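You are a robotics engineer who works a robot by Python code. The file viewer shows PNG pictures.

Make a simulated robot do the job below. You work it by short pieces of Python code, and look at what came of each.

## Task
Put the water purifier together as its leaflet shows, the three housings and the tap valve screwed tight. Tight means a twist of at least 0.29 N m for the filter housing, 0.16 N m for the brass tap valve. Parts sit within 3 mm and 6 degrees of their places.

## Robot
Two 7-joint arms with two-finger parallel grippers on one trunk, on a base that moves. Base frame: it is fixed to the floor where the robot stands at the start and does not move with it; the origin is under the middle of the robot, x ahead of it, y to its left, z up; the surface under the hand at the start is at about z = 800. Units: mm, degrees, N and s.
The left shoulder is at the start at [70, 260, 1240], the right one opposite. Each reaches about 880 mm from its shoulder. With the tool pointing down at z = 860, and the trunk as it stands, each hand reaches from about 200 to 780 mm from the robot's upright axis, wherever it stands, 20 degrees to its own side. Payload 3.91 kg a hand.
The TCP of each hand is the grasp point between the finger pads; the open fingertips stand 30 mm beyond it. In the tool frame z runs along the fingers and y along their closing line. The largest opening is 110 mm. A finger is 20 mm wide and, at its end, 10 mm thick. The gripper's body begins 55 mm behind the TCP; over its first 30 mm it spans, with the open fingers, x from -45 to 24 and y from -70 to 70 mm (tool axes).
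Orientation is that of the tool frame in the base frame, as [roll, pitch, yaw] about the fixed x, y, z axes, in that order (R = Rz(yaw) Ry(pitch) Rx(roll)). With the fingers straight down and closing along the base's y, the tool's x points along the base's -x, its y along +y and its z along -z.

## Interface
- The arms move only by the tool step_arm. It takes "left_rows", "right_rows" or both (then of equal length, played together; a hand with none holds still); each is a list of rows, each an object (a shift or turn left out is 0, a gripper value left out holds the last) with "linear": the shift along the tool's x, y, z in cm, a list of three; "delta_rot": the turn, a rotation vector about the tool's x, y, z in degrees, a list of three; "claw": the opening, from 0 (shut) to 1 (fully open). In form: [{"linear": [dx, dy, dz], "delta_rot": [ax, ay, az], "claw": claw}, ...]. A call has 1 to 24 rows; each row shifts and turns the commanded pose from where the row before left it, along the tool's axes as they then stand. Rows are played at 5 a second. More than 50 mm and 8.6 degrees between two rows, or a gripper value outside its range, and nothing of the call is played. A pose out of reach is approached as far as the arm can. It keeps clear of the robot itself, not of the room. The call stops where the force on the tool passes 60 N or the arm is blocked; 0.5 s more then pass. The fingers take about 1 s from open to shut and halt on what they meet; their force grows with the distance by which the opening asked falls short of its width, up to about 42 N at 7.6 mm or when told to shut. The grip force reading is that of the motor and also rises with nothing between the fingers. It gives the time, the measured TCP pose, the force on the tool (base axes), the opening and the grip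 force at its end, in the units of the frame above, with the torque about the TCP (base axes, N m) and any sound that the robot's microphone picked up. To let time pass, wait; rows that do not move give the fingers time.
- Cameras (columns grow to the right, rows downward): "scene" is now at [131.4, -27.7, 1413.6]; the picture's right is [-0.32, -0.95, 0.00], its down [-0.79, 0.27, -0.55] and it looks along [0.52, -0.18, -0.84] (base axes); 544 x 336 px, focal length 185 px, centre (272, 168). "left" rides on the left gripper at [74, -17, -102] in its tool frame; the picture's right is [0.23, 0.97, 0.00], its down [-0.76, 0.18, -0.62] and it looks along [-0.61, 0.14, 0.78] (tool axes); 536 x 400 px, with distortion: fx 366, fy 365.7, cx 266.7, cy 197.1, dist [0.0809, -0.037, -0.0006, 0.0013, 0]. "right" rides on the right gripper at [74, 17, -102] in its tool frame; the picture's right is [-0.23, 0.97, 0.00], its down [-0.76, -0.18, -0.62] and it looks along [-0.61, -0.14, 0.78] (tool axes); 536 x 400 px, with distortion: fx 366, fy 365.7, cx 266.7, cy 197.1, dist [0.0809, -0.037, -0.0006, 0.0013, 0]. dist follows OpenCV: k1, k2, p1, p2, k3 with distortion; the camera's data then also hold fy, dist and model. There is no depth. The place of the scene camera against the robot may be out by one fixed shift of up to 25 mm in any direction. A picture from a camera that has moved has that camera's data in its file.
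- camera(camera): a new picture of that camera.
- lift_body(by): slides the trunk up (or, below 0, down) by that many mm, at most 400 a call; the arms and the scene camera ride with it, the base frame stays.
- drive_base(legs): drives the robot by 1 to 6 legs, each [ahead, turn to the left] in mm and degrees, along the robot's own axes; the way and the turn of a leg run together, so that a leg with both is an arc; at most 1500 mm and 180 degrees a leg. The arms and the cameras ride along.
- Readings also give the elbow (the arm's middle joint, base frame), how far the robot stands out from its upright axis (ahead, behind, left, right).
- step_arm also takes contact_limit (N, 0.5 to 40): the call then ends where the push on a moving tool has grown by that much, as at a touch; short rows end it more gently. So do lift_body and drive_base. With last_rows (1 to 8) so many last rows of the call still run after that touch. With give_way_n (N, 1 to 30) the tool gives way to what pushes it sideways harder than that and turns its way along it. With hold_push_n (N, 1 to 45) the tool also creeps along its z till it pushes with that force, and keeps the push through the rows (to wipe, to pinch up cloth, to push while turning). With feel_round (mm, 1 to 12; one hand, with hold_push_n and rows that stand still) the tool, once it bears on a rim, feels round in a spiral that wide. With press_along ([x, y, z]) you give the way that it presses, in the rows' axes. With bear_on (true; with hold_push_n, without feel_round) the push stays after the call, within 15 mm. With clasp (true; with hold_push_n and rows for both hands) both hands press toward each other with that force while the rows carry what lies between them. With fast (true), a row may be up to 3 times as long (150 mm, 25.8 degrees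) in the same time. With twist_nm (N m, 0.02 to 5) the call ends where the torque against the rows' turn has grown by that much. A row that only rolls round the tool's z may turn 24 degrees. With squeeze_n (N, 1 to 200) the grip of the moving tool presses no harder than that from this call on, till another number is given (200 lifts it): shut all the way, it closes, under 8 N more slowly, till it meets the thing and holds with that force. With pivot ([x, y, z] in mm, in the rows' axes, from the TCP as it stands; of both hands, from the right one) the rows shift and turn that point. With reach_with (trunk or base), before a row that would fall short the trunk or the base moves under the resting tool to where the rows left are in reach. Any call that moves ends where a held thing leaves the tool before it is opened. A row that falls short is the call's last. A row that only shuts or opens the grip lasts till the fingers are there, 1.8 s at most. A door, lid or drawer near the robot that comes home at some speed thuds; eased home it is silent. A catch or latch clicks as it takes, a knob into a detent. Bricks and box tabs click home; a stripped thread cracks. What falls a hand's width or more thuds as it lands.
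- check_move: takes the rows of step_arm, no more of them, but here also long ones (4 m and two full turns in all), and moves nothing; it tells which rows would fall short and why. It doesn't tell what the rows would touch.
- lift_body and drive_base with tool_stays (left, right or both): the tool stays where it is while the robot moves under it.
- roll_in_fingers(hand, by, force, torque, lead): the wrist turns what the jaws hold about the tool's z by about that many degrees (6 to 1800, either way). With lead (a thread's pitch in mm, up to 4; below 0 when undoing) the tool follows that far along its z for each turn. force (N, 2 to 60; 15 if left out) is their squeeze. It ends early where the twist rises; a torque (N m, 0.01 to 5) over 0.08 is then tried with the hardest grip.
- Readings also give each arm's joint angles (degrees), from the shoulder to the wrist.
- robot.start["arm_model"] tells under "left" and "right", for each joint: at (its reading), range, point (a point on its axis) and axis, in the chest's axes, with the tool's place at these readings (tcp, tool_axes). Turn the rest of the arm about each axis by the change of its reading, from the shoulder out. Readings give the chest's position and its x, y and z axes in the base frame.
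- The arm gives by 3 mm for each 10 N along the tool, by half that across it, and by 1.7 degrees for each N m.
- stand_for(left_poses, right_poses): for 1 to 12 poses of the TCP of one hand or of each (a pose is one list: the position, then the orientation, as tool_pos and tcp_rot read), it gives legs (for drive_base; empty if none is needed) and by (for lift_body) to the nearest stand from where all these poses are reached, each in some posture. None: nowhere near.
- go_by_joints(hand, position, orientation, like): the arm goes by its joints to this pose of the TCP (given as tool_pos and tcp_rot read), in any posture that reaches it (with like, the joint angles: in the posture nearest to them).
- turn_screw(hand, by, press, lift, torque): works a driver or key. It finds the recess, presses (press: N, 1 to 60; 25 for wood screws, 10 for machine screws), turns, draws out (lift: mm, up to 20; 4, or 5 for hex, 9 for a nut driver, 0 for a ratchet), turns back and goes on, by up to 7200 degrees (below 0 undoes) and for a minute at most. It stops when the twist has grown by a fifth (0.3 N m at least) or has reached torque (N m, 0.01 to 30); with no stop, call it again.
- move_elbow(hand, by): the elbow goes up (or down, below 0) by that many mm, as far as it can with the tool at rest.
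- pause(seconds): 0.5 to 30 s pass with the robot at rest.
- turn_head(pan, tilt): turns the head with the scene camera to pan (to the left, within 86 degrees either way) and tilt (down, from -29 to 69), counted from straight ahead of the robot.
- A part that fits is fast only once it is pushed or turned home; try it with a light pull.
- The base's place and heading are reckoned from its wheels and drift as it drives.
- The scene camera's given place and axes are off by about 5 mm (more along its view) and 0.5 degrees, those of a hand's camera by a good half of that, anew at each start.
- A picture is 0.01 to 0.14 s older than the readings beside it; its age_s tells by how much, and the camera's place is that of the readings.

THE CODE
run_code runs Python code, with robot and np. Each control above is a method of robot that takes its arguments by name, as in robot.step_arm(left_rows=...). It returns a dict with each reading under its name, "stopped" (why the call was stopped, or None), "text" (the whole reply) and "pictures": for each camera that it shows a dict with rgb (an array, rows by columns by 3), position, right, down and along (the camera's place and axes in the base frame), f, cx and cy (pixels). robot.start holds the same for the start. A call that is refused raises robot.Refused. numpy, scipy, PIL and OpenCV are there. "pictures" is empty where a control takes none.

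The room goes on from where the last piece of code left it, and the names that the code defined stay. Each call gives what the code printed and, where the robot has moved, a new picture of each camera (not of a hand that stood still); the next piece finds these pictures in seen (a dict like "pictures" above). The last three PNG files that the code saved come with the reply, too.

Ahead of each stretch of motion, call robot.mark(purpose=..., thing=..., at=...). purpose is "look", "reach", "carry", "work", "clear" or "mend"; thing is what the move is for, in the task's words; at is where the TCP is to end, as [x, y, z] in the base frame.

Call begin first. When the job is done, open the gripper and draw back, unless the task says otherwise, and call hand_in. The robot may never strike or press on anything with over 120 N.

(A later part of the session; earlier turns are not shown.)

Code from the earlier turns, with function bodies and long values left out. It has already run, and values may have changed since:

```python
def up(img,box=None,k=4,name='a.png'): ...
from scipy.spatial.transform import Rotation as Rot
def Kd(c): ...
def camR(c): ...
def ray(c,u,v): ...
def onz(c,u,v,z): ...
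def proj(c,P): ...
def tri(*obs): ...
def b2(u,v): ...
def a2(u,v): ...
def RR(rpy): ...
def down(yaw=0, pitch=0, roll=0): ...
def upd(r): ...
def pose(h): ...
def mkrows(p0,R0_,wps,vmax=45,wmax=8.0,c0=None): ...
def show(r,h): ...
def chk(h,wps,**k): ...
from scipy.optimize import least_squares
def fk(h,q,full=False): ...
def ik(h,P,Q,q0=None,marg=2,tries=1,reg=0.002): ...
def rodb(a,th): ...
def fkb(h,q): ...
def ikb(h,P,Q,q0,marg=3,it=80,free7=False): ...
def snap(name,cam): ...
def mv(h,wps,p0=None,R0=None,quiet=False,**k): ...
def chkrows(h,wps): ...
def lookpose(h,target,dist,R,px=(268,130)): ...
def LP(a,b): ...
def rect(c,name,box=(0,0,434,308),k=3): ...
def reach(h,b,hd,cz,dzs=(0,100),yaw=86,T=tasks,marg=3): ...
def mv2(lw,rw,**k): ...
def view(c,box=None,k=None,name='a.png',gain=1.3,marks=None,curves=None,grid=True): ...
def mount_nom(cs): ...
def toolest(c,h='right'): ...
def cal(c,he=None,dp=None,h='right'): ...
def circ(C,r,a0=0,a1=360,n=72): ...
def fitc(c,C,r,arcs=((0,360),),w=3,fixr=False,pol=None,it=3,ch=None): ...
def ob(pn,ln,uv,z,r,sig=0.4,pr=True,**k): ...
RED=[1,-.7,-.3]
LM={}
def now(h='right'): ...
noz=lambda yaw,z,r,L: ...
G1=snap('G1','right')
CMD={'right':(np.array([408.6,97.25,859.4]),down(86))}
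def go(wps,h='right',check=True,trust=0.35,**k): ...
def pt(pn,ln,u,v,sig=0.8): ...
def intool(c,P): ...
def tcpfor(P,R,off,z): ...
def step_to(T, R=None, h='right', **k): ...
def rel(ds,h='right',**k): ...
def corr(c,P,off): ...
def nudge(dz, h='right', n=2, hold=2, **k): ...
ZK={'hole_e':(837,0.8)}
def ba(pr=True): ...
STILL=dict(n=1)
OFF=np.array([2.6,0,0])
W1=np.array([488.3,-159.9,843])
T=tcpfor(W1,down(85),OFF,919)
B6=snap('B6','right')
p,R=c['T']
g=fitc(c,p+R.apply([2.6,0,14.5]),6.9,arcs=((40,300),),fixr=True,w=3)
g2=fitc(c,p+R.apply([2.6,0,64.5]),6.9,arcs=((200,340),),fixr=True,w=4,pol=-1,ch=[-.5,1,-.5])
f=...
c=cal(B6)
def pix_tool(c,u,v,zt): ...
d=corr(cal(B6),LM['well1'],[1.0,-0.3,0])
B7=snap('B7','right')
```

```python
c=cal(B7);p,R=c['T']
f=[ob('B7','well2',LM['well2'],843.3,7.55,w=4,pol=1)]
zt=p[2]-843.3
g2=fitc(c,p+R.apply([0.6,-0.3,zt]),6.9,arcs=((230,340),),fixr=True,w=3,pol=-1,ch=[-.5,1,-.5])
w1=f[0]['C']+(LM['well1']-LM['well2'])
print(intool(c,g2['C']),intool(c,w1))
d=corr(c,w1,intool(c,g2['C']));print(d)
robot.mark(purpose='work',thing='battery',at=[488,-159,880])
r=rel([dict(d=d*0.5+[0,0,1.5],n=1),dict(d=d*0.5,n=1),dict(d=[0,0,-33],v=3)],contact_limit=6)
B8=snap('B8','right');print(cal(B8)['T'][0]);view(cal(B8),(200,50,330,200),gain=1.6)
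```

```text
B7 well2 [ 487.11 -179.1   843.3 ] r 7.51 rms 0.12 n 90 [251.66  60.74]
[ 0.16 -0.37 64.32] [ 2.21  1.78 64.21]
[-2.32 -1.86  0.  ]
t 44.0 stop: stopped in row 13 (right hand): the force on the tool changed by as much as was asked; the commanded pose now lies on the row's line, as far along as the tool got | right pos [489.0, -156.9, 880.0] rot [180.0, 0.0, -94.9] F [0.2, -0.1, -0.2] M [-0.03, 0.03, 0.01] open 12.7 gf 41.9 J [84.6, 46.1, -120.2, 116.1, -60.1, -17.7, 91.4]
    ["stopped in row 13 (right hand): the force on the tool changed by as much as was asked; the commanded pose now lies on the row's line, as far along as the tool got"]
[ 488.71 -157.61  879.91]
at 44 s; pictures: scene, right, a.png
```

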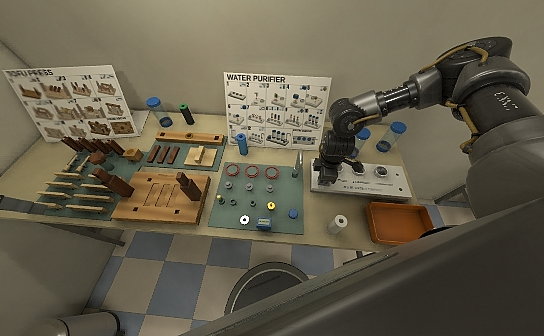

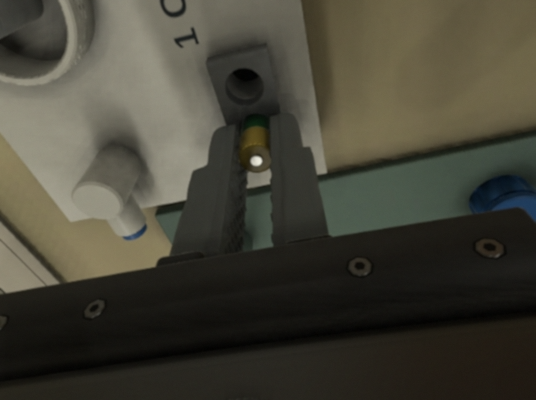

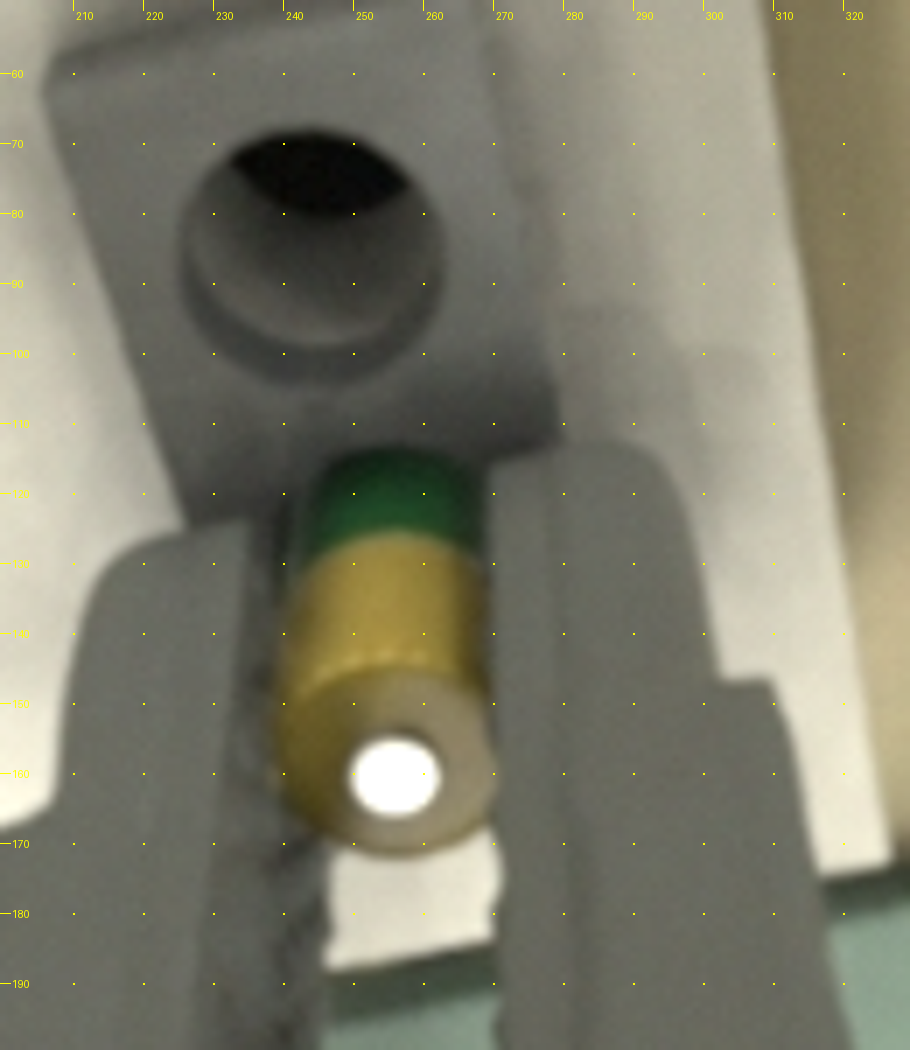

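```python
r=nudge(-3.3);print(now()[0])
```

```text
t 44.8 stop: None | right pos [488.6, -156.7, 879.9] rot [-179.6, 0.0, -95.0] F [1.7, -3.9, 8.9] M [-0.14, -0.1, -0.05] open 12.7 gf 41.7 J [84.5, 45.9, -120.2, 116.2, -60.3, -18.2, 91.8]
[ 488.28 -157.5   880.01]
at 45 s; pictures: scene
```

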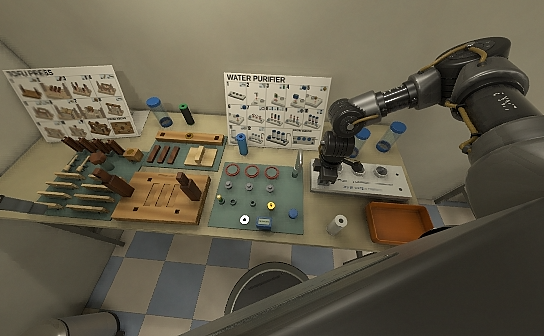

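```python
robot.mark(purpose='clear',thing='battery',at=[480,-155,930])
p,R=CMD['right'];p=p+[0,0,3.3]
b=LM['bat1']
r=go([dict(p=p,n=1),dict(c=32,n=2),dict(p=p+[0,0,28],n=1)])
robot.mark(purpose='reach',thing='battery',at=[b[0],b[1],868])
r=go([dict(p=[465,-145,960]),dict(p=[406,-100,975]),dict(p=[404,-20,975]),dict(p=[414,195,930]),dict(p=[b[0],b[1],912],n=1),dict(p=[b[0],b[1],895],R=down(85),n=2),STILL])
M5=snap('M5','right')
f=[ob('M5','bat1',LM['bat1'],854,6.8,w=4,pol=-1,ch=[1,0,-.3],arcs=((-20,200),),fixr=True),ob('M5','ring1',LM['ring1'],816.5,29.3,pol=-1,ch=RED),ob('M5','cap1',(480,201,0),836,7,w=5,pol=-1)]
ba(pr=['bat1','cap1','ring1']);print(intool(cal(M5),LM['bat1']))
view(cal(M5),(0,0,320,240),curves=[x['pts'] for x in f])
```

```text
t 46.4 stop: None | right pos [488.0, -158.7, 907.8] rot [179.8, 0.3, -95.1] F [-0.1, -0.8, -0.1] M [0.02, -0.02, 0.0] open 31.9 gf 0.0 J [87.8, 47.2, -118.9, 119.4, -63.2, -15.6, 94.1]
   err [-0.77 -0.16 -0.09] [ 0.31  0.18 -0.14]
t 49.7 stop: None | right pos [417.6, 217.5, 896.8] rot [-180.0, -0.1, -94.9] F [0.6, 0.2, -0.3] M [0.01, -0.02, 0.03] open 31.9 gf 0.2 J [85.8, -12.2, -114.5, 76.7, -66.1, 1.3, 115.3]
   err [ 0.86 -0.73  1.58] [-0.09  0.06  0.17]
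M5 bat1 [416.17 216.94 854.  ] r 6.80 rms 0.43 n 42 [259.68 124.19]
M5 ring1 [555.39 194.48 816.5 ] r 29.10 rms 0.12 n 46 [  3.94 127.06]
M5 cap1 [480.34 199.49 836.  ] r 6.91 rms 0.28 n 79 [121.51 112.48]
HE [-0.32  3.72 -2.01 -0.24  0.    0.02] cost 9.7
ring1 [556.05 194.79 815.95] sd [1.31 0.97 1.62] r [29.6, 29.2, 29.2] res [0.2, 0.1, 0.1]
cap1 [480.63 199.8  835.53] sd [0.88 0.96 1.6 ] r [7.6, 6.9] res [0.1, 0.1]
bat1 [415.75 216.   856.41] sd [0.53 1.27 1.79] r [6.6, 6.5, 6.7] res [0.3, 0.2, 0.1]
[ 1.92  1.11 40.35]
at 50 s; pictures: scene, right, a.png
```

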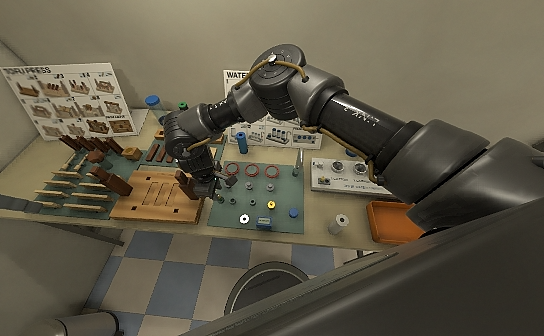

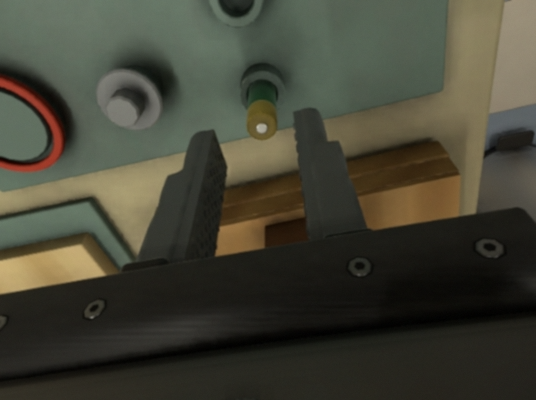

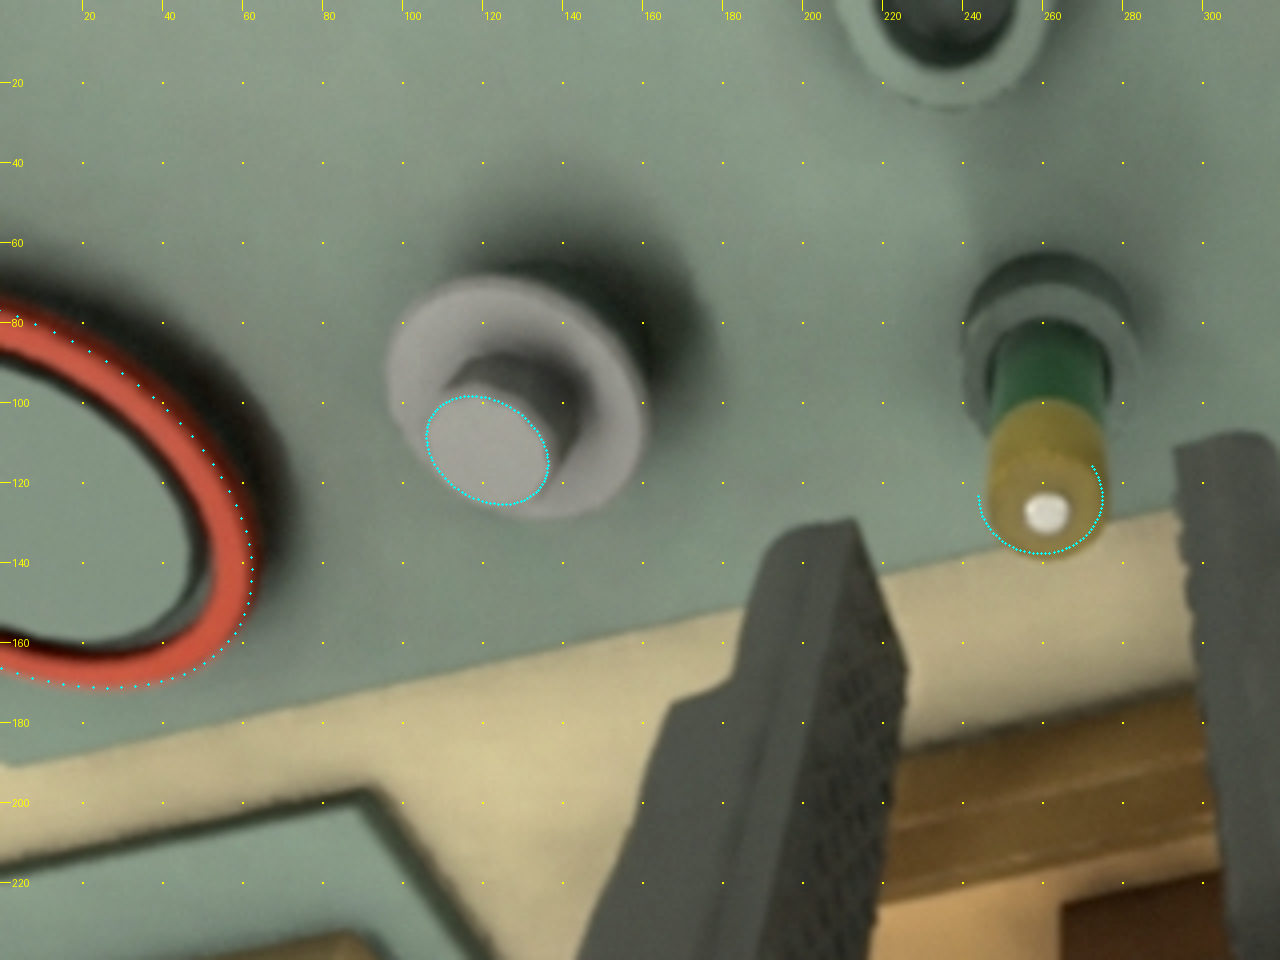

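```python
pt('M5','bat1',261,126,0.5);ZK['bat1']=(853.5,.8);ZK['bat2']=(853.5,.8);ZK['well1']=(843.3,.8);ZK['well2']=(843.3,.8)
ba(pr=['bat1','bat2'])
c=cal(M5);d=corr(c,LM['bat1'],[-0.5,-0.3,0]);print(d)
p,R=CMD['right']
r=rel([dict(d=d+[0,0,868-p[2]],v=15),dict(n=1),dict(c=0,n=1)])
robot.mark(purpose='carry',thing='battery',at=[487,-178,880])
p,R=CMD['right'];T=tcpfor(LM['well2'],down(85),[-0.5,-0.3,0],913)
r=go([dict(p=p+[0,0,24],v=12),dict(p=[412,170,935]),dict(p=[406,-20,972]),dict(p=[410,-100,975]),dict(p=T+[-15,5,48]),dict(p=T+[0,0,28],n=1),dict(p=T,R=down(85),n=3),STILL])
B9=snap('B9','right');c=cal(B9);p,R=c['T']
f=[ob('B9','well2',LM['well2'],843.3,7.55,w=4,pol=1,arcs=((180,360),),fixr=True),ob('B9','elbow_in',LM['elbow_in'],865,9.3,pol=-1,arcs=((130,410),))]
g2=fitc(c,p+R.apply([-.5,-.3,64.3]),6.9,arcs=((200,340),),fixr=True,w=5,pol=-1,ch=[-.5,1,-.5]);print(intool(c,g2['C']),g2['rms'],intool(c,f[0]['C']))
view(c,(200,50,330,190),gain=1.7,curves=[x['pts'] for x in f+[g2]])
```

```text
HE [-0.5   3.81 -1.89 -0.21  0.05  0.03] cost 9.6
bat2 [413.27 173.28 853.72] sd [0.46 0.67 0.7 ] r [6.8, 6.8, 7.0] res [0.2, 0.1, 0.1]
bat1 [416.11 218.38 853.57] sd [0.49 0.76 0.72] r [6.7, 6.6, None] res [0.3, 0.1, 0.1]
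[-1.36  0.01  0.  ]
t 51.3 stop: None | right pos [415.9, 218.5, 868.5] rot [-179.9, -0.1, -95.2] F [1.2, -0.3, 1.1] M [0.02, -0.03, -0.01] open 12.8 gf 42.1 J [82.6, -13.1, -116.3, 73.1, -64.5, -0.1, 113.4]
   err [0.57 0.35 0.38] [-0.01 -0.05 -0.16]
t 55.6 stop: None | right pos [486.3, -180.4, 913.6] rot [180.0, -0.1, -95.2] F [0.5, -0.2, -0.6] M [0.02, 0.0, -0.01] open 12.7 gf 42.1 J [88.5, 51.3, -117.9, 121.7, -65.2, -15.7, 92.7]
   err [-0.6  -0.5  -0.09] [-0.07 -0.01 -0.15]
B9 well2 [ 487.47 -178.76  843.3 ] r 7.55 rms 0.14 n 45 [257.14 103.69]
B9 elbow_in [ 558.2  -159.23  865.  ] r 9.08 rms 0.12 n 64 [140.91 194.7 ]
[-0.33 -0.52 64.3 ] 0.23010398051259945 [-1.32 -1.39 69.61]
at 56 s; pictures: scene, right, a.png
```

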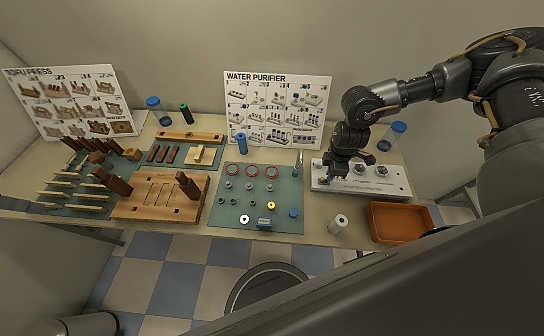

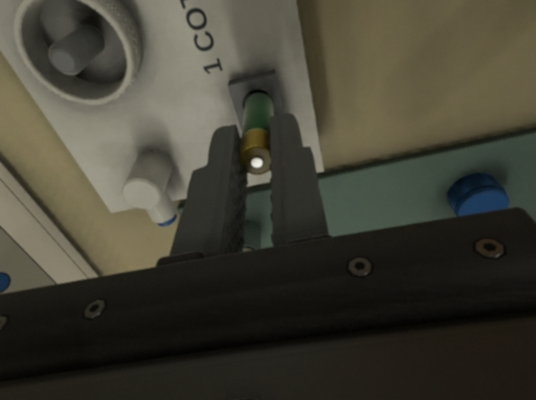

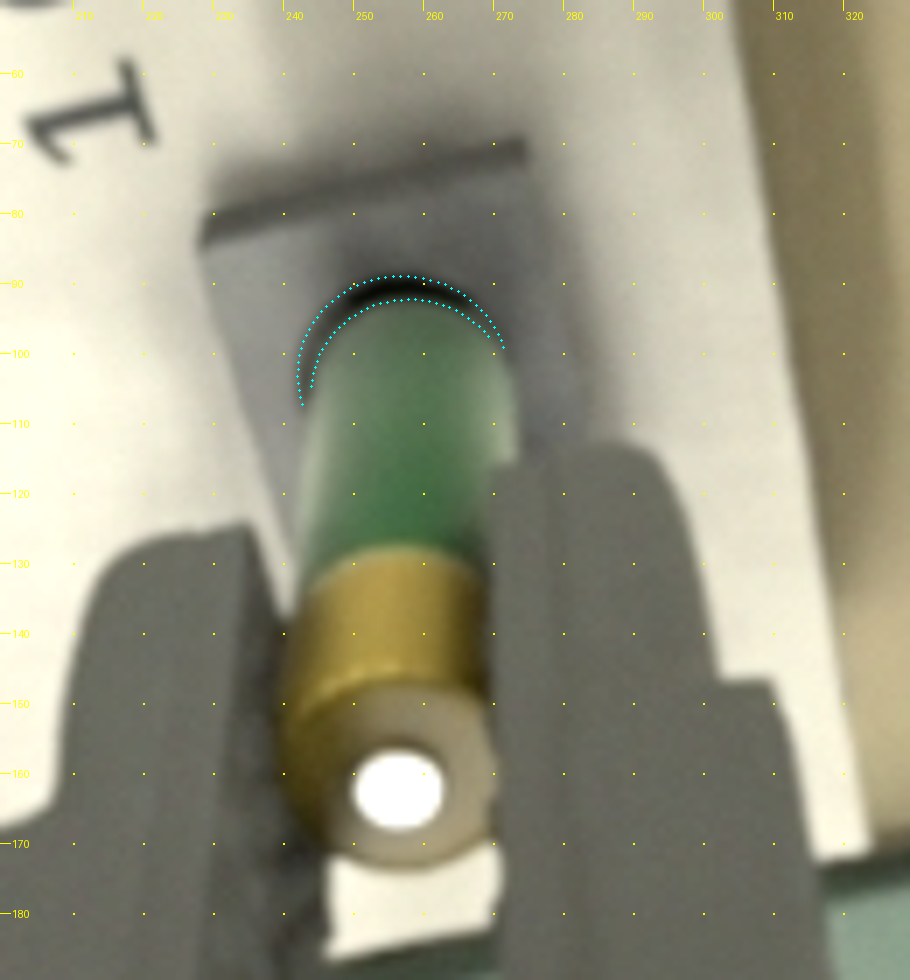

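```python
robot.mark(purpose='work',thing='battery',at=[487,-179,880])
d=corr(c,f[0]['C'],intool(c,g2['C']))*0.85;print(d)
r=rel([dict(d=d+[0,0,-2],n=2),dict(d=[0,0,-35],v=3.5)],contact_limit=8)
B10=snap('B10','right');print(cal(B10)['T'][0]);view(cal(B10),(200,50,330,200),gain=1.6)
```

```text
[0.81 0.77 0.  ]
t 58.7 stop: stopped in row 12 (right hand): the force on the tool changed by as much as was asked; the commanded pose now lies on the row's line, as far along as the tool got | right pos [487.7, -179.0, 881.5] rot [-179.9, 0.0, -95.2] F [0.3, 0.0, 0.1] M [-0.02, -0.01, 0.01] open 12.7 gf 42.2 J [84.7, 49.9, -119.6, 117.6, -61.0, -18.0, 89.5]
    ["stopped in row 12 (right hand): the force on the tool changed by as much as was asked; the commanded pose now lies on the row's line, as far along as the tool got"]
[ 487.02 -179.25  880.96]
at 59 s; pictures: scene, right, a.png
```

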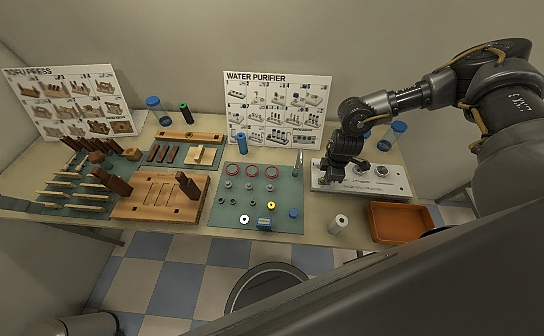

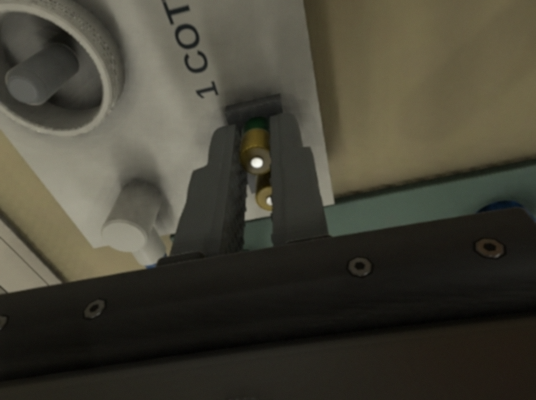

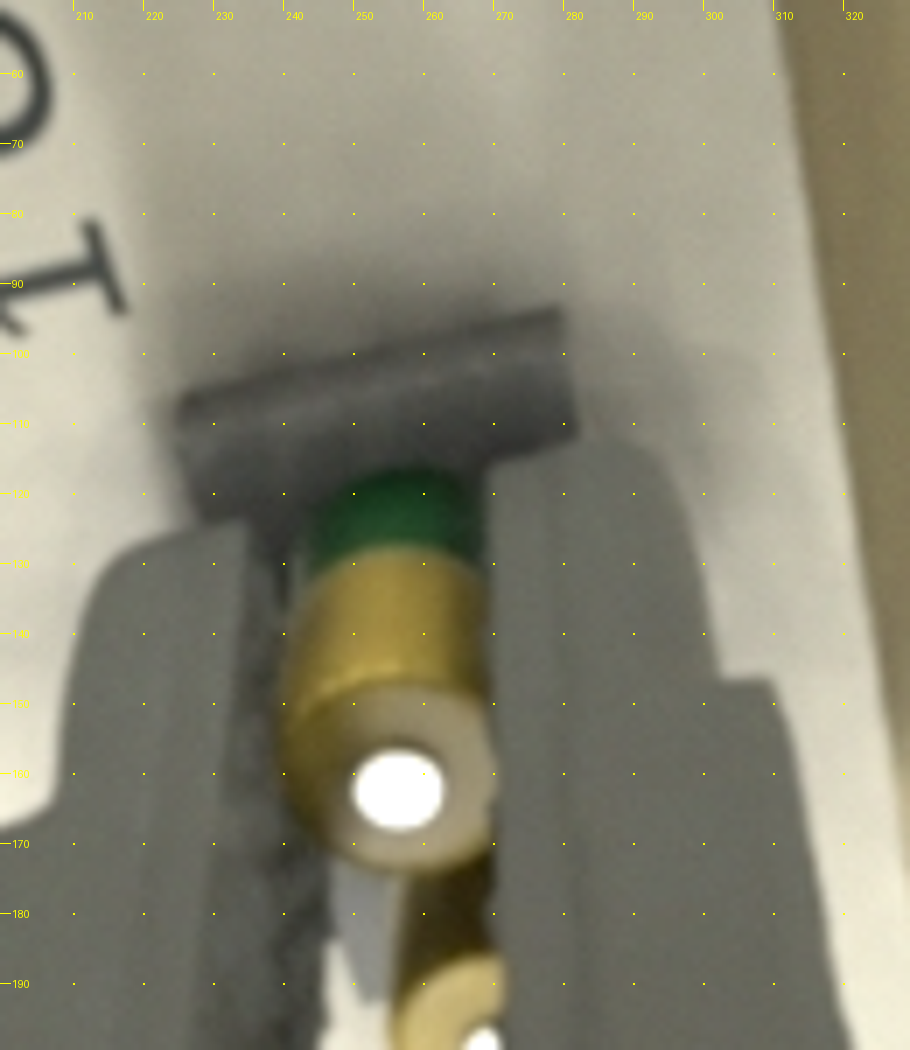

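```python
robot.mark(purpose='clear',thing='battery',at=[487,-179,910])
p,R=CMD['right']
r=go([dict(c=32,n=2),dict(p=p+[0,0,28],n=1)])
robot.mark(purpose='reach',thing='meter',at=[333,50,850])
r=go([dict(p=[455,-160,955]),dict(p=[400,-105,968]),dict(p=[375,-50,955]),dict(p=[362,-5,935],c=70,R=down(85)),STILL])
M6=snap('M6','right');view(cal(M6),(100,0,470,260))
```

```text
t 60.4 stop: None | right pos [487.6, -179.9, 908.8] rot [-179.9, 0.0, -95.2] F [0.0, 1.3, -0.3] M [-0.02, -0.01, -0.03] open 31.5 gf 0.1 J [88.2, 51.1, -118.4, 121.2, -64.4, -16.1, 92.3]
   err [ 0.15 -0.73 -0.68] [ 0.02 -0.05 -0.01]
t 62.6 stop: None | right pos [361.1, -5.2, 934.5] rot [-179.8, -0.2, -95.3] F [-0.6, -0.3, -0.1] M [-0.02, 0.02, -0.02] open 69.6 gf 0.1 J [90.4, 12.5, -117.6, 131.0, -68.6, -17.3, 140.7]
   err [-0.96  0.63 -1.11] [-0.17 -0.22 -0.17]
at 63 s; pictures: scene, right, a.png
```

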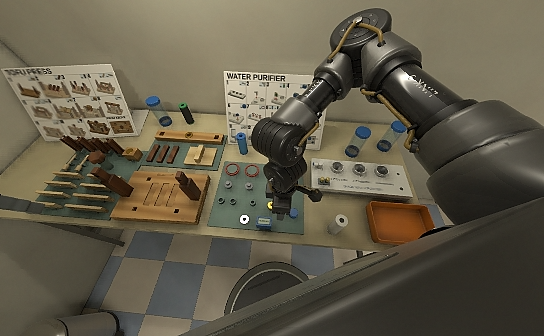

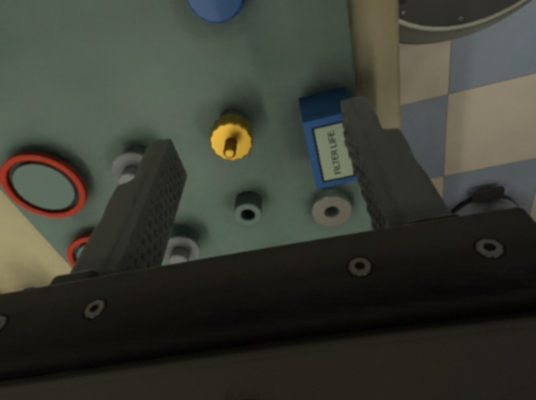

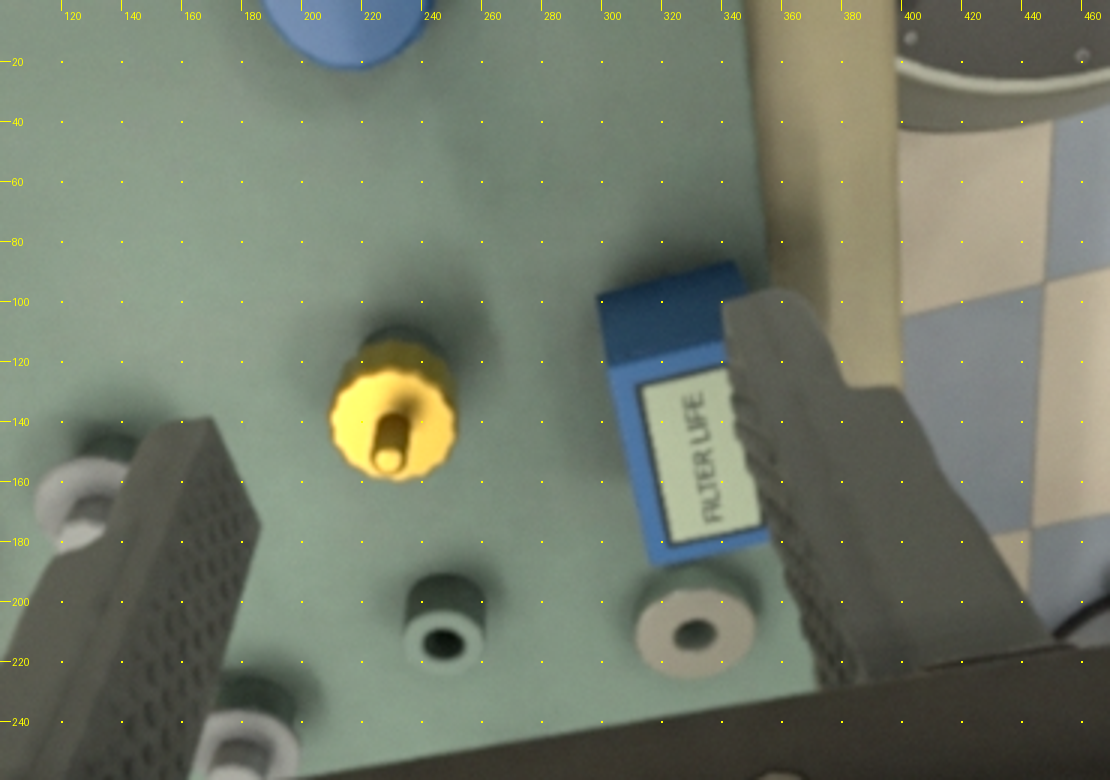

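```python
pt('M6','m_pp',316.5,188);pt('M3','m_pp',380,12.7);pt('G1','m_pp',411.5,54,1.2);pt('M2','m_pp',380.5,11)
f=[ob('M6','valve',(231,141),830,13,w=3,pol=-1,ch=[1,.5,-.5]),ob('M6','valve_top',(229,152.5),842,3,w=2,pol=-1,ch=[1,.5,0]),ob('M6','washer',LM['washer'],817,15.3,w=4),ob('G1','washer',LM['washer'],817,15.3,w=4,pol=-1),ob('M6','knob',LM['knob'],827,15,w=4,pol=-1,ch=[-.5,0,1],arcs=((20,150),),fixr=True),ob('G1','cap2',LM['cap2'],836,7,w=3,pol=-1),ob('G1','cap3',(469,34,0),836,7,w=5,pol=-1)]
pt('M1','valve_top',372.3,119.5,0.6)
ba(pr=['m_pp','valve','valve_top','washer','knob','cap3','cap2'])
c=cal(M6);z=LM['m_pp'][2]
print(onz(c,302.5,122,z),onz(c,298.5,98,803),onz(c,344.5,86.5,803),onz(cal(G1),513,31,z))
view(c,(180,0,380,240),curves=[x['pts'] for x in f[:3]+[f[4]]])
```

```text
M6 valve [393.57  30.03 830.  ] r 13.03 rms 0.23 n 90 [230.61 141.98]
M6 valve_top [393.93  30.76 842.  ] r 2.40 rms 0.13 n 90 [228.99 152.83]
M6 washer [345.2  119.63 817.  ] r 15.39 rms 0.25 n 90 [331.15 211.1 ]
G1 washer [346.6  120.92 817.  ] r 15.51 rms 0.23 n 90 [406.19 134.35]
M6 knob [369.99 -51.5  827.  ] r 15.00 rms 0.26 n 30 [213.24 -11.37]
G1 cap2 [475.11 117.45 836.  ] r 7.11 rms 0.25 n 73 [134.05 221.24]
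G1 cap3 [469.47  34.64 836.  ] r 7.65 rms 0.54 n 53 [15.33 34.57]
HE [-0.62  3.66 -1.85 -0.21  0.09 -0.06] cost 14.6
cap3 [469.32  35.09 835.99] sd [0.66 0.54 0.98] r [6.9, 7.6] res [0.0, 0.0]
valve [393.95  30.24 830.36] sd [0.54 0.94 1.84] r [12.9, 13.0] res [0.2, 0.2]
cap2 [474.81 117.39 835.81] sd [0.55 0.58 0.82] r [7.0, 7.2, 6.8, 7.1] res [0.7, 0.1, 0.2, 0.2]
washer [345.85 124.17 811.81] sd [0.52 0.97 1.65] r [15.9, 15.8, 15.7, 16.0] res [0.2, 0.1, 0.1, 0.1]
knob [371.23 -50.84 823.67] sd [0.47 0.64 1.04] r [15.1, 15.1, 15.2] res [0.1, 0.0, 0.1]
m_pp [349.25  77.08 839.1 ] sd [0.51 0.76 1.66] r [None, None, None, None] res [0.3, 0.3, 0.6, 0.4]
valve_top [393.83  30.03 843.74] sd [0.58 1.04 1.92] r [2.4, None] res [0.1, 0.3]
[345.85  26.58 839.1 ] [346.11  27.21 803.  ] [315.65  29.25 803.  ] [319.31  79.68 839.1 ]
at 63 s; pictures: a.png
```

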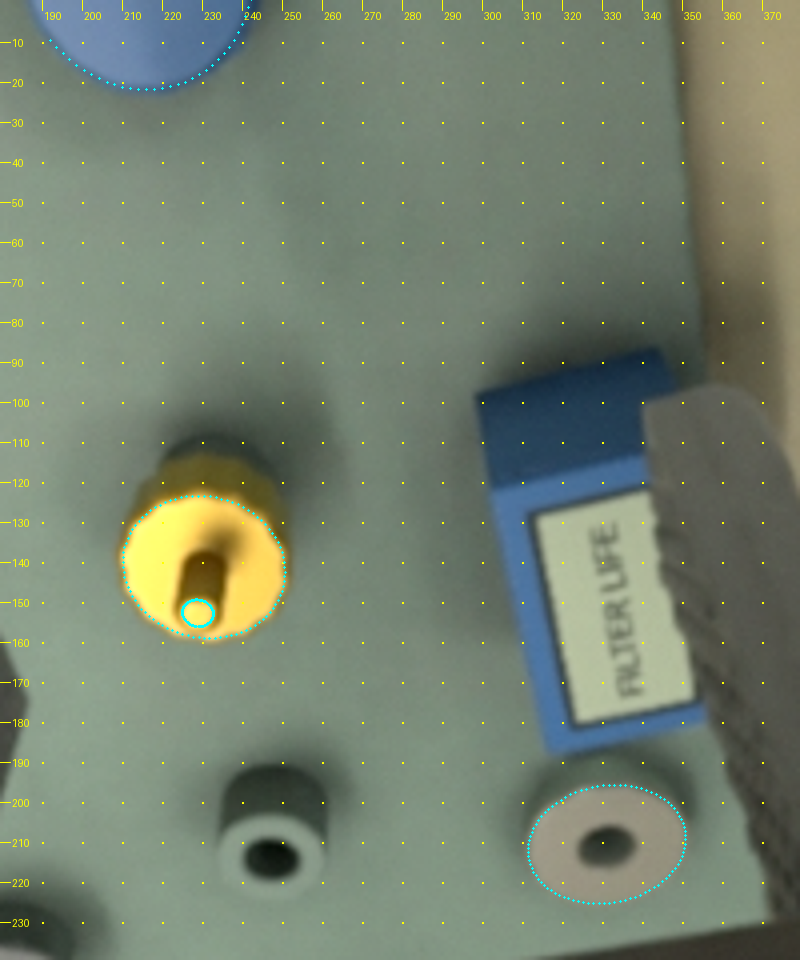

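```python
MC=np.array([332.5,53.2,839])
r=go([dict(p=[335,48,895],R=down(86),c=52),dict(p=[332.5,53.2,878],n=1),dict(p=[332.5,53.2,850],v=14),STILL,dict(c=0,n=1)])
G3=snap('G3','right');c=cal(G3);print(intool(c,MC))
def boxpts(C,yaw,L,W,z,n=25):
    R=Rot.from_euler('z',yaw,degrees=True);cs=np.array([[L/2,W/2],[L/2,-W/2],[-L/2,-W/2],[-L/2,W/2],[L/2,W/2]])
    P=np.concatenate([np.linspace(cs[i],cs[i+1],n) for i in range(4)]);return R.apply(np.c_[P,0*P[:,0]])+[C[0],C[1],z]
view(c,(170,40,370,240),gain=1.7,curves=[proj(c,boxpts(MC,86,50,30,z)) for z in(803,839)])
```

```text
t 64.6 stop: None | right pos [333.9, 55.2, 850.4] rot [180.0, 0.1, -94.1] F [-0.1, 0.6, 0.3] M [-0.02, -0.01, -0.01] open 30.1 gf 42.2 J [79.3, 2.5, -120.8, 114.4, -65.1, -22.4, 134.3]
   err [1.18 2.25 0.26] [ 0.1   0.05 -0.02]
[ 2.35  1.01 11.25]
at 65 s; pictures: scene, right, a.png
```

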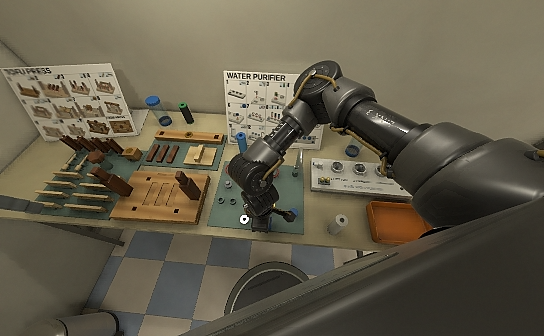

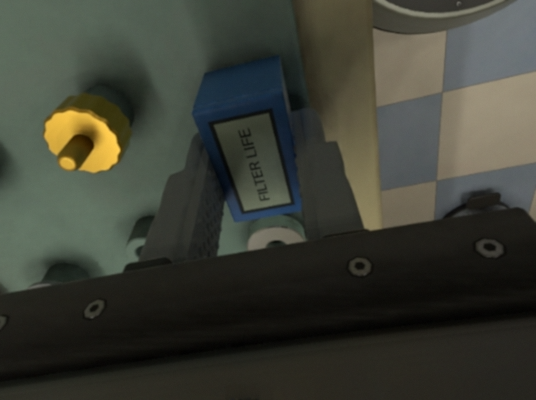

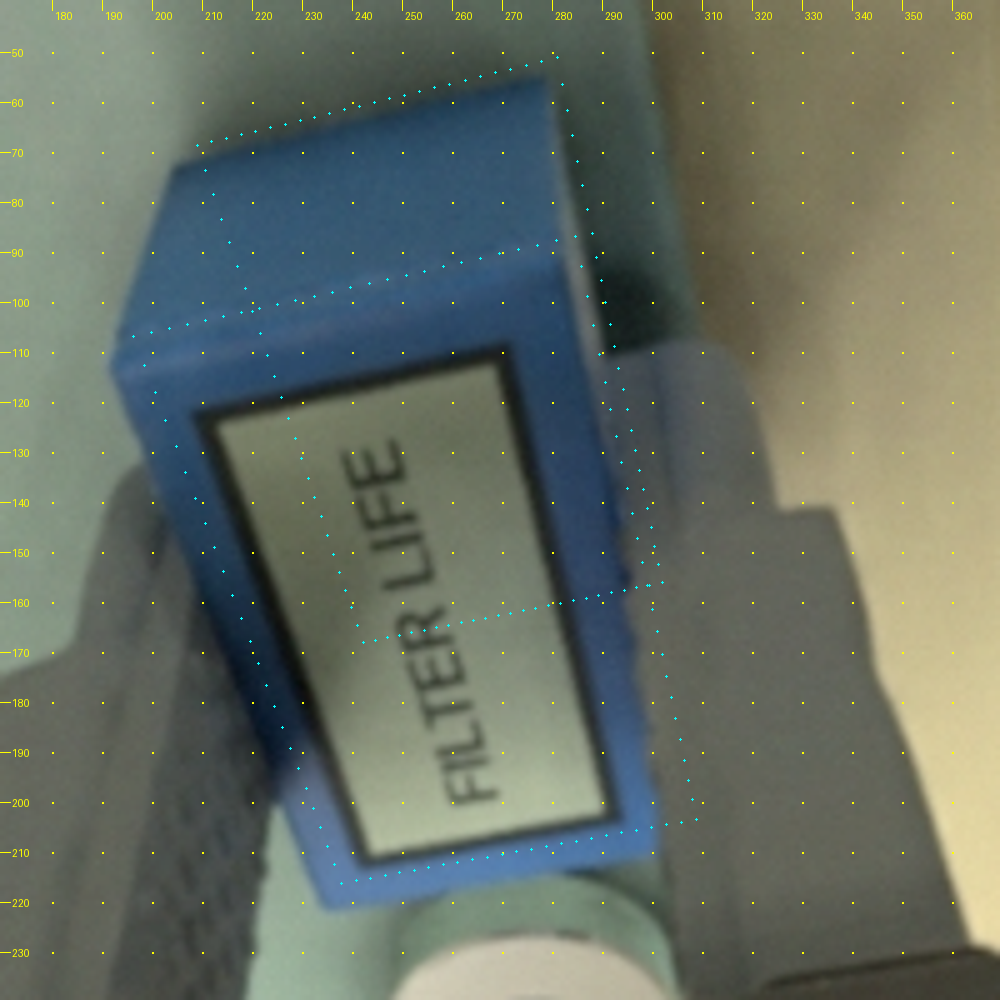

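```python
c=cal(G3);p,R=c['T']
uvs=np.array([(204.5,73),(278.5,55),(191.5,113),(234.5,221.5)])
def fb(x):
    P=np.array([[25,-15,x[2]+36],[25,15,x[2]+36],[25,-15,x[2]],[-25,-15,x[2]]],float)
    P=Rot.from_euler('z',x[3],degrees=True).apply(P)+[x[0],x[1],0]
    return (proj(c,p+R.apply(P))-uvs).ravel()
o=least_squares(fb,[1,0,11,0]);print(o.x,o.fun)
OFF=np.array([o.x[0],o.x[1],0]);MZ=o.x[2]
HC=(LM['well1']+LM['well2'])/2;print(HC,np.degrees(np.arctan2(*(LM['well1']-LM['well2'])[1::-1])),np.degrees(np.arctan2(*(LM['c_bl']-LM['c_fl'])[1::-1]))+90)
robot.mark(purpose='carry',thing='meter',at=[487.6,-169,884])
p,R=CMD['right'];T=tcpfor(HC,down(85),OFF,920)
r=go([dict(p=p+[0,0,25],v=13),dict(p=[355,10,930]),dict(p=[395,-60,970]),dict(p=[405,-110,975],R=down(85)),dict(p=T+[-15,5,45]),dict(p=T+[0,0,26],n=1),dict(p=T,R=down(85),n=3),STILL])
B11=snap('B11','right');c=cal(B11);p,R=c['T']
f=[ob('B11','elbow_in',LM['elbow_in'],865,9.3,pol=-1,arcs=((130,410),))]
view(c,(60,0,360,240),gain=1.4,curves=[x['pts'] for x in f]+[proj(c,boxpts(HC,85,44,24,843.3)),proj(c,boxpts(HC,85,50,30,837))],marks=proj(c,[LM['c_fl'],LM['c_bl']]))
```

```text
[ 1.98 -0.37  8.43 -0.14] [ 0.72 -0.1  -0.66  0.22 -0.14 -0.49  0.14  0.49]
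[ 487.8  -169.57  843.38] 84.94941668420084 85.08206174469824
t 67.8 stop: None | right pos [486.4, -169.1, 919.3] rot [179.9, 0.0, -94.9] F [-0.1, 0.5, -0.1] M [-0.03, 0.0, -0.02] open 30.0 gf 41.9 J [92.4, 48.6, -122.1, 122.2, -62.9, -14.1, 94.9]
   err [-1.13 -1.64 -1.23] [0.   0.16 0.13]
B11 elbow_in [ 557.41 -159.4   865.  ] r 9.06 rms 0.10 n 56 [134.11 170.97]
at 68 s; pictures: scene, right, a.png
```

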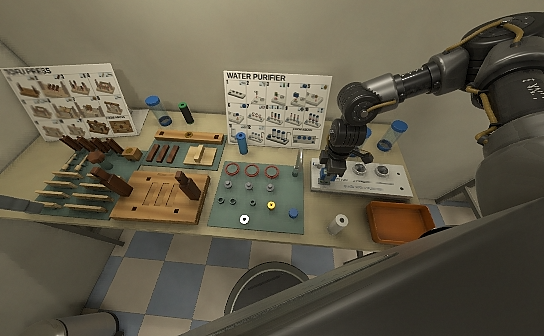

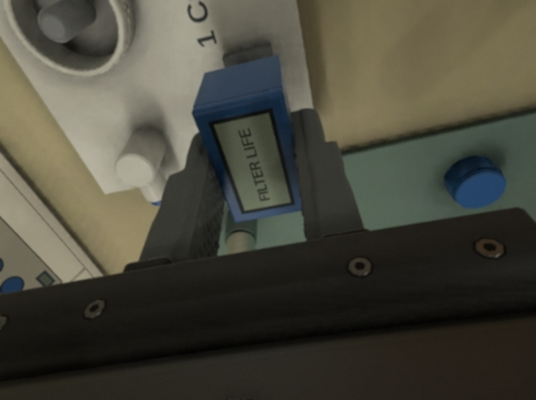

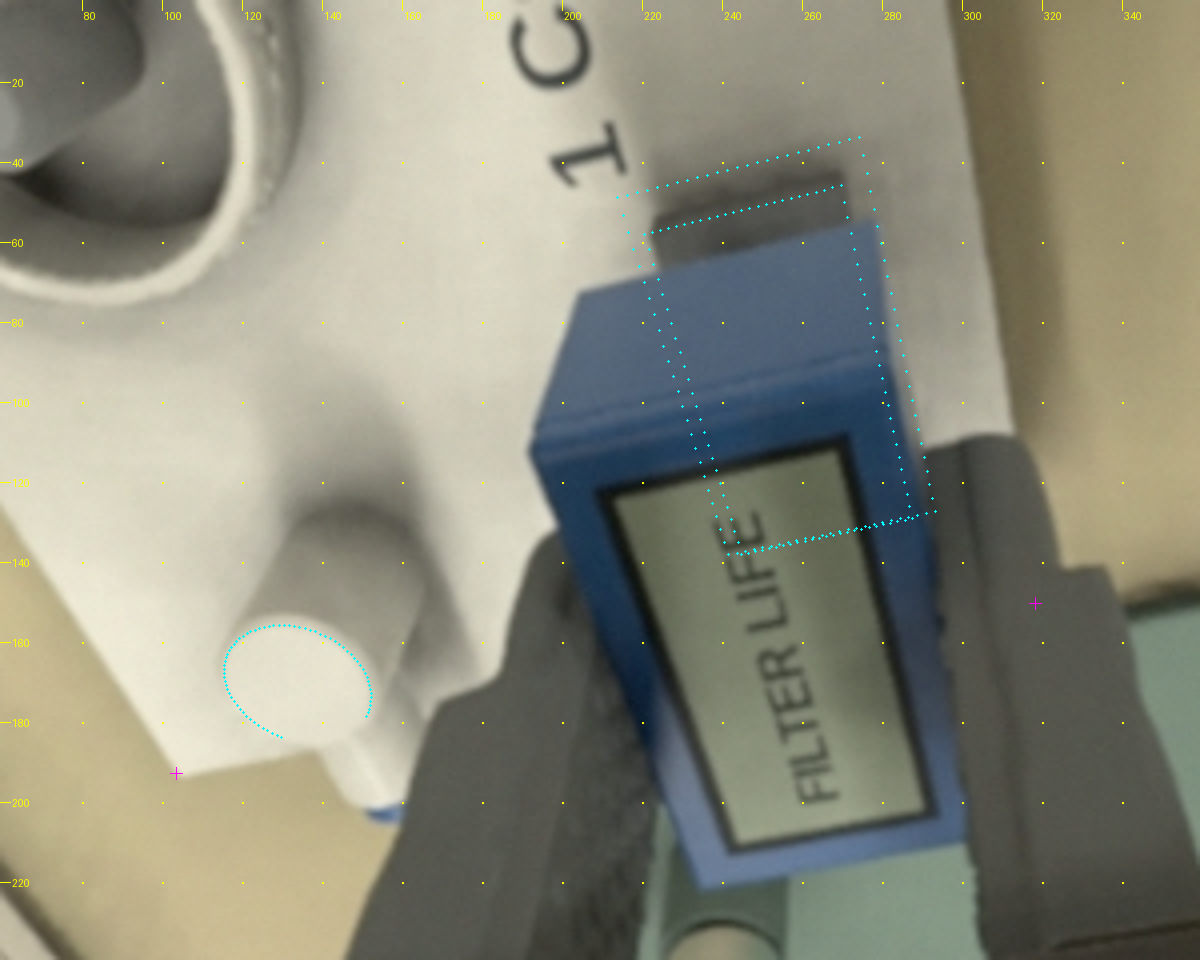

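```python
pt('B11','c_bl',103.5,194,0.8);ba(pr=[]);c=cal(B11)
OFF=np.array([0.4,-0.5,0]);print(intool(c,HC))
d=corr(c,HC,OFF);print(d)
robot.mark(purpose='work',thing='meter',at=[487.6,-169,884])
r=rel([dict(d=d+[0,0,-4],n=2),dict(d=[0,0,-21],v=4)],contact_limit=6)
B12=snap('B12','right');c=cal(B12);print(c['T'][0])
view(c,(160,20,330,180),gain=1.5,curves=[proj(c,boxpts(HC,85,44,24,843.3)),proj(c,boxpts(HC,85,51,30.6,c['T'][0][2]-47.3))])
```

```text
HE [-0.63  3.65 -1.83 -0.21  0.09 -0.06] cost 15.1
[ 0.26 -1.69 75.31]
[1.19 0.04 0.  ]
t 69.8 stop: None | right pos [490.3, -167.8, 896.3] rot [179.9, 0.0, -95.0] F [-0.4, -0.6, -0.4] M [0.02, 0.0, 0.02] open 30.0 gf 42.2 J [88.9, 48.0, -122.2, 119.2, -60.7, -16.0, 92.5]
   err [ 1.71 -0.3   1.01] [0.02 0.1  0.03]
[ 490.11 -168.4   895.58]
at 70 s; pictures: scene, right, a.png
```

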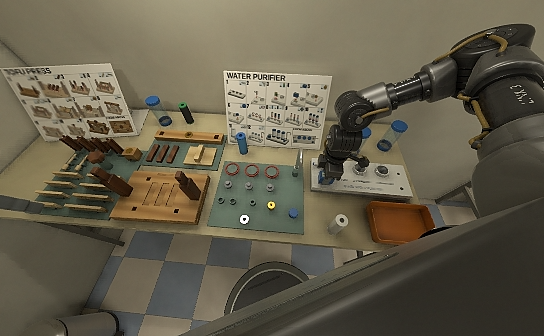

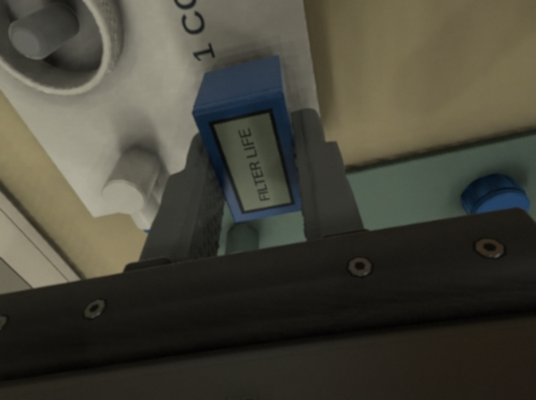

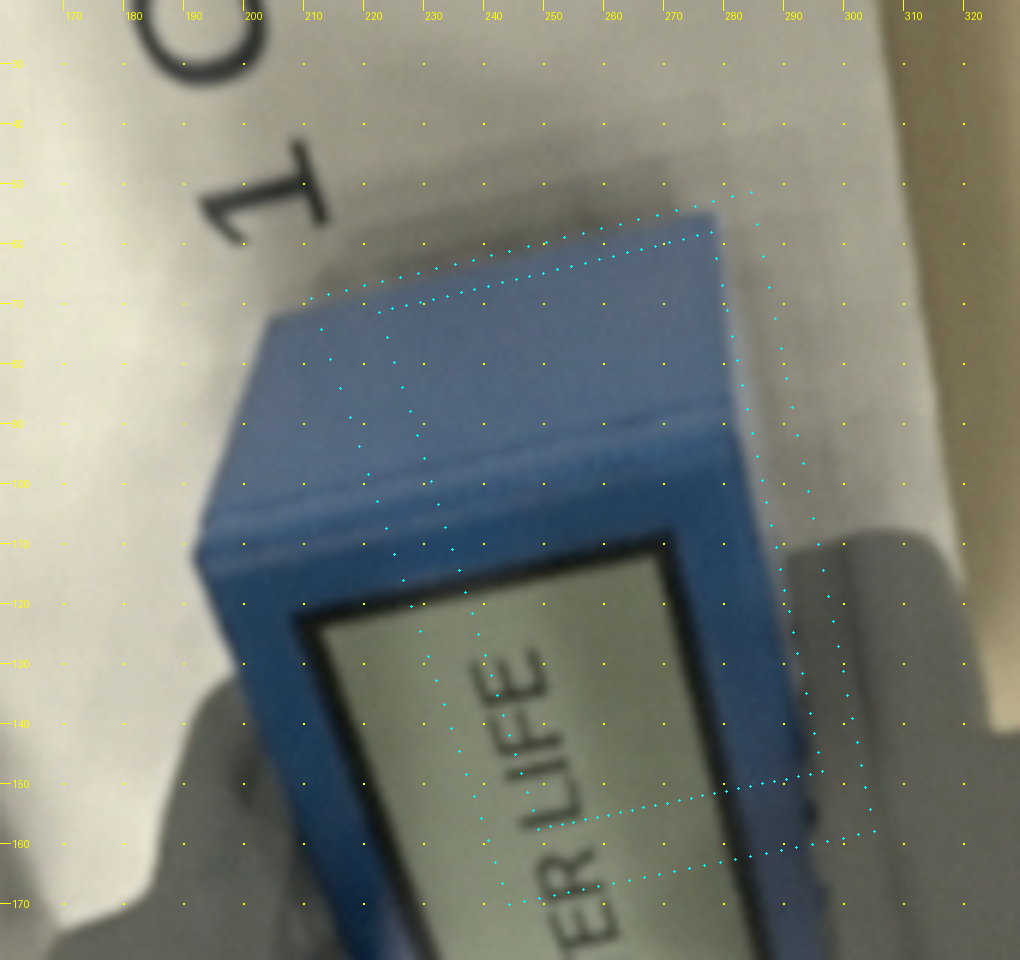

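```python
f=[]
for pn in ['B9','B10','B11','B12','B6','B7','B8']:
    if pn in('B9','B10','B11','B12'):
        f.append(ob(pn,'pin1',(553.5,-228,0),858,4.9,w=5,pol=-1))
    f.append(ob(pn,'neck1',(553.5,-228,0),851,23.6,w=4,pol=-1))
ob('B12','elbow_in',LM['elbow_in'],865,9.1,pol=-1,arcs=((130,410),));pt('B12','c_bl',93,217.5,0.8)
ba(pr=['pin1','neck1','elbow_in','c_bl']);c=cal(B12);print(c['T'][0],intool(c,HC))
view(c,(0,0,330,240),gain=1.2,curves=[proj(c,circ(LM['neck1'],23.6)),proj(c,circ(LM['pin1'],4.9)),proj(c,circ(LM['elbow_in'],9.1))],marks=proj(c,[LM['c_bl']]))
```

```text
B9 pin1 [ 554.29 -227.15  858.  ] r 5.85 rms 0.25 n 64 [66.1 61.1]
B9 neck1 [ 552.58 -228.25  851.  ] r 23.49 rms 0.23 n 71 [74.68 51.95]
B10 pin1 [ 554.39 -227.37  858.  ] r 4.91 rms 0.43 n 51 [29.8  87.53]
B10 neck1 [ 553.51 -228.32  851.  ] r 23.68 rms 0.15 n 49 [39.65 76.84]
B11 pin1 [ 555.4  -227.52  858.  ] r 4.81 rms 0.39 n 70 [53.39 29.11]
B11 neck1 [ 552.47 -228.62  851.  ] r 23.46 rms 0.14 n 53 [64.93 19.76]
B12 pin1 [ 554.86 -228.67  858.  ] r 4.44 rms 0.53 n 63 [31.22 37.1 ]
B12 neck1 [ 554.34 -228.63  851.  ] r 24.15 rms 0.23 n 38 [41.76 31.43]
B6 neck1 [ 552.45 -229.52  851.  ] r 24.17 rms 0.22 n 39 [50.1  -6.87]
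B7 neck1 [ 552.68 -229.42  851.  ] r 24.19 rms 0.15 n 34 [ 41.48 -10.05]
B8 neck1 [ 553.12 -228.2   851.  ] r 24.08 rms 0.12 n 28 [-3.95 11.16]
B12 elbow_in [ 558.38 -160.2   865.  ] r 9.07 rms 0.18 n 36 [123.4  195.19]
HE [-0.61  3.66 -1.82 -0.21  0.08 -0.07] cost 58.9
neck1 [ 549.94 -229.16  856.16] sd [0.81 0.43 1.33] r [22.9, 22.8, 22.8, 22.8, 23.3, 23.4, 23.4, 23.2] res [0.6, 0.0, 0.5, 0.8, 2.3, 0.5, 0.1, 0.1]
pin1 [ 553.82 -227.64  859.33] sd [0.94 0.46 1.48] r [4.8, 5.8, 4.9, 4.8, 4.4] res [1.7, 0.3, 0.5, 1.8, 2.3]
elbow_in [ 557.15 -159.62  865.39] sd [0.56 0.55 0.76] r [9.1, 9.5, 9.0, 9.0, 9.1] res [0.2, 0.8, 0.5, 0.3, 0.6]
c_bl [ 601.61 -135.48  837.21] sd [0.88 0.76 0.79] r [None, None, None, None] res [0.7, 0.7, 0.2, 1.9]
[ 489.2  -167.94  895.75] [ 1.7   1.1  52.37]
at 70 s; pictures: a.png
```

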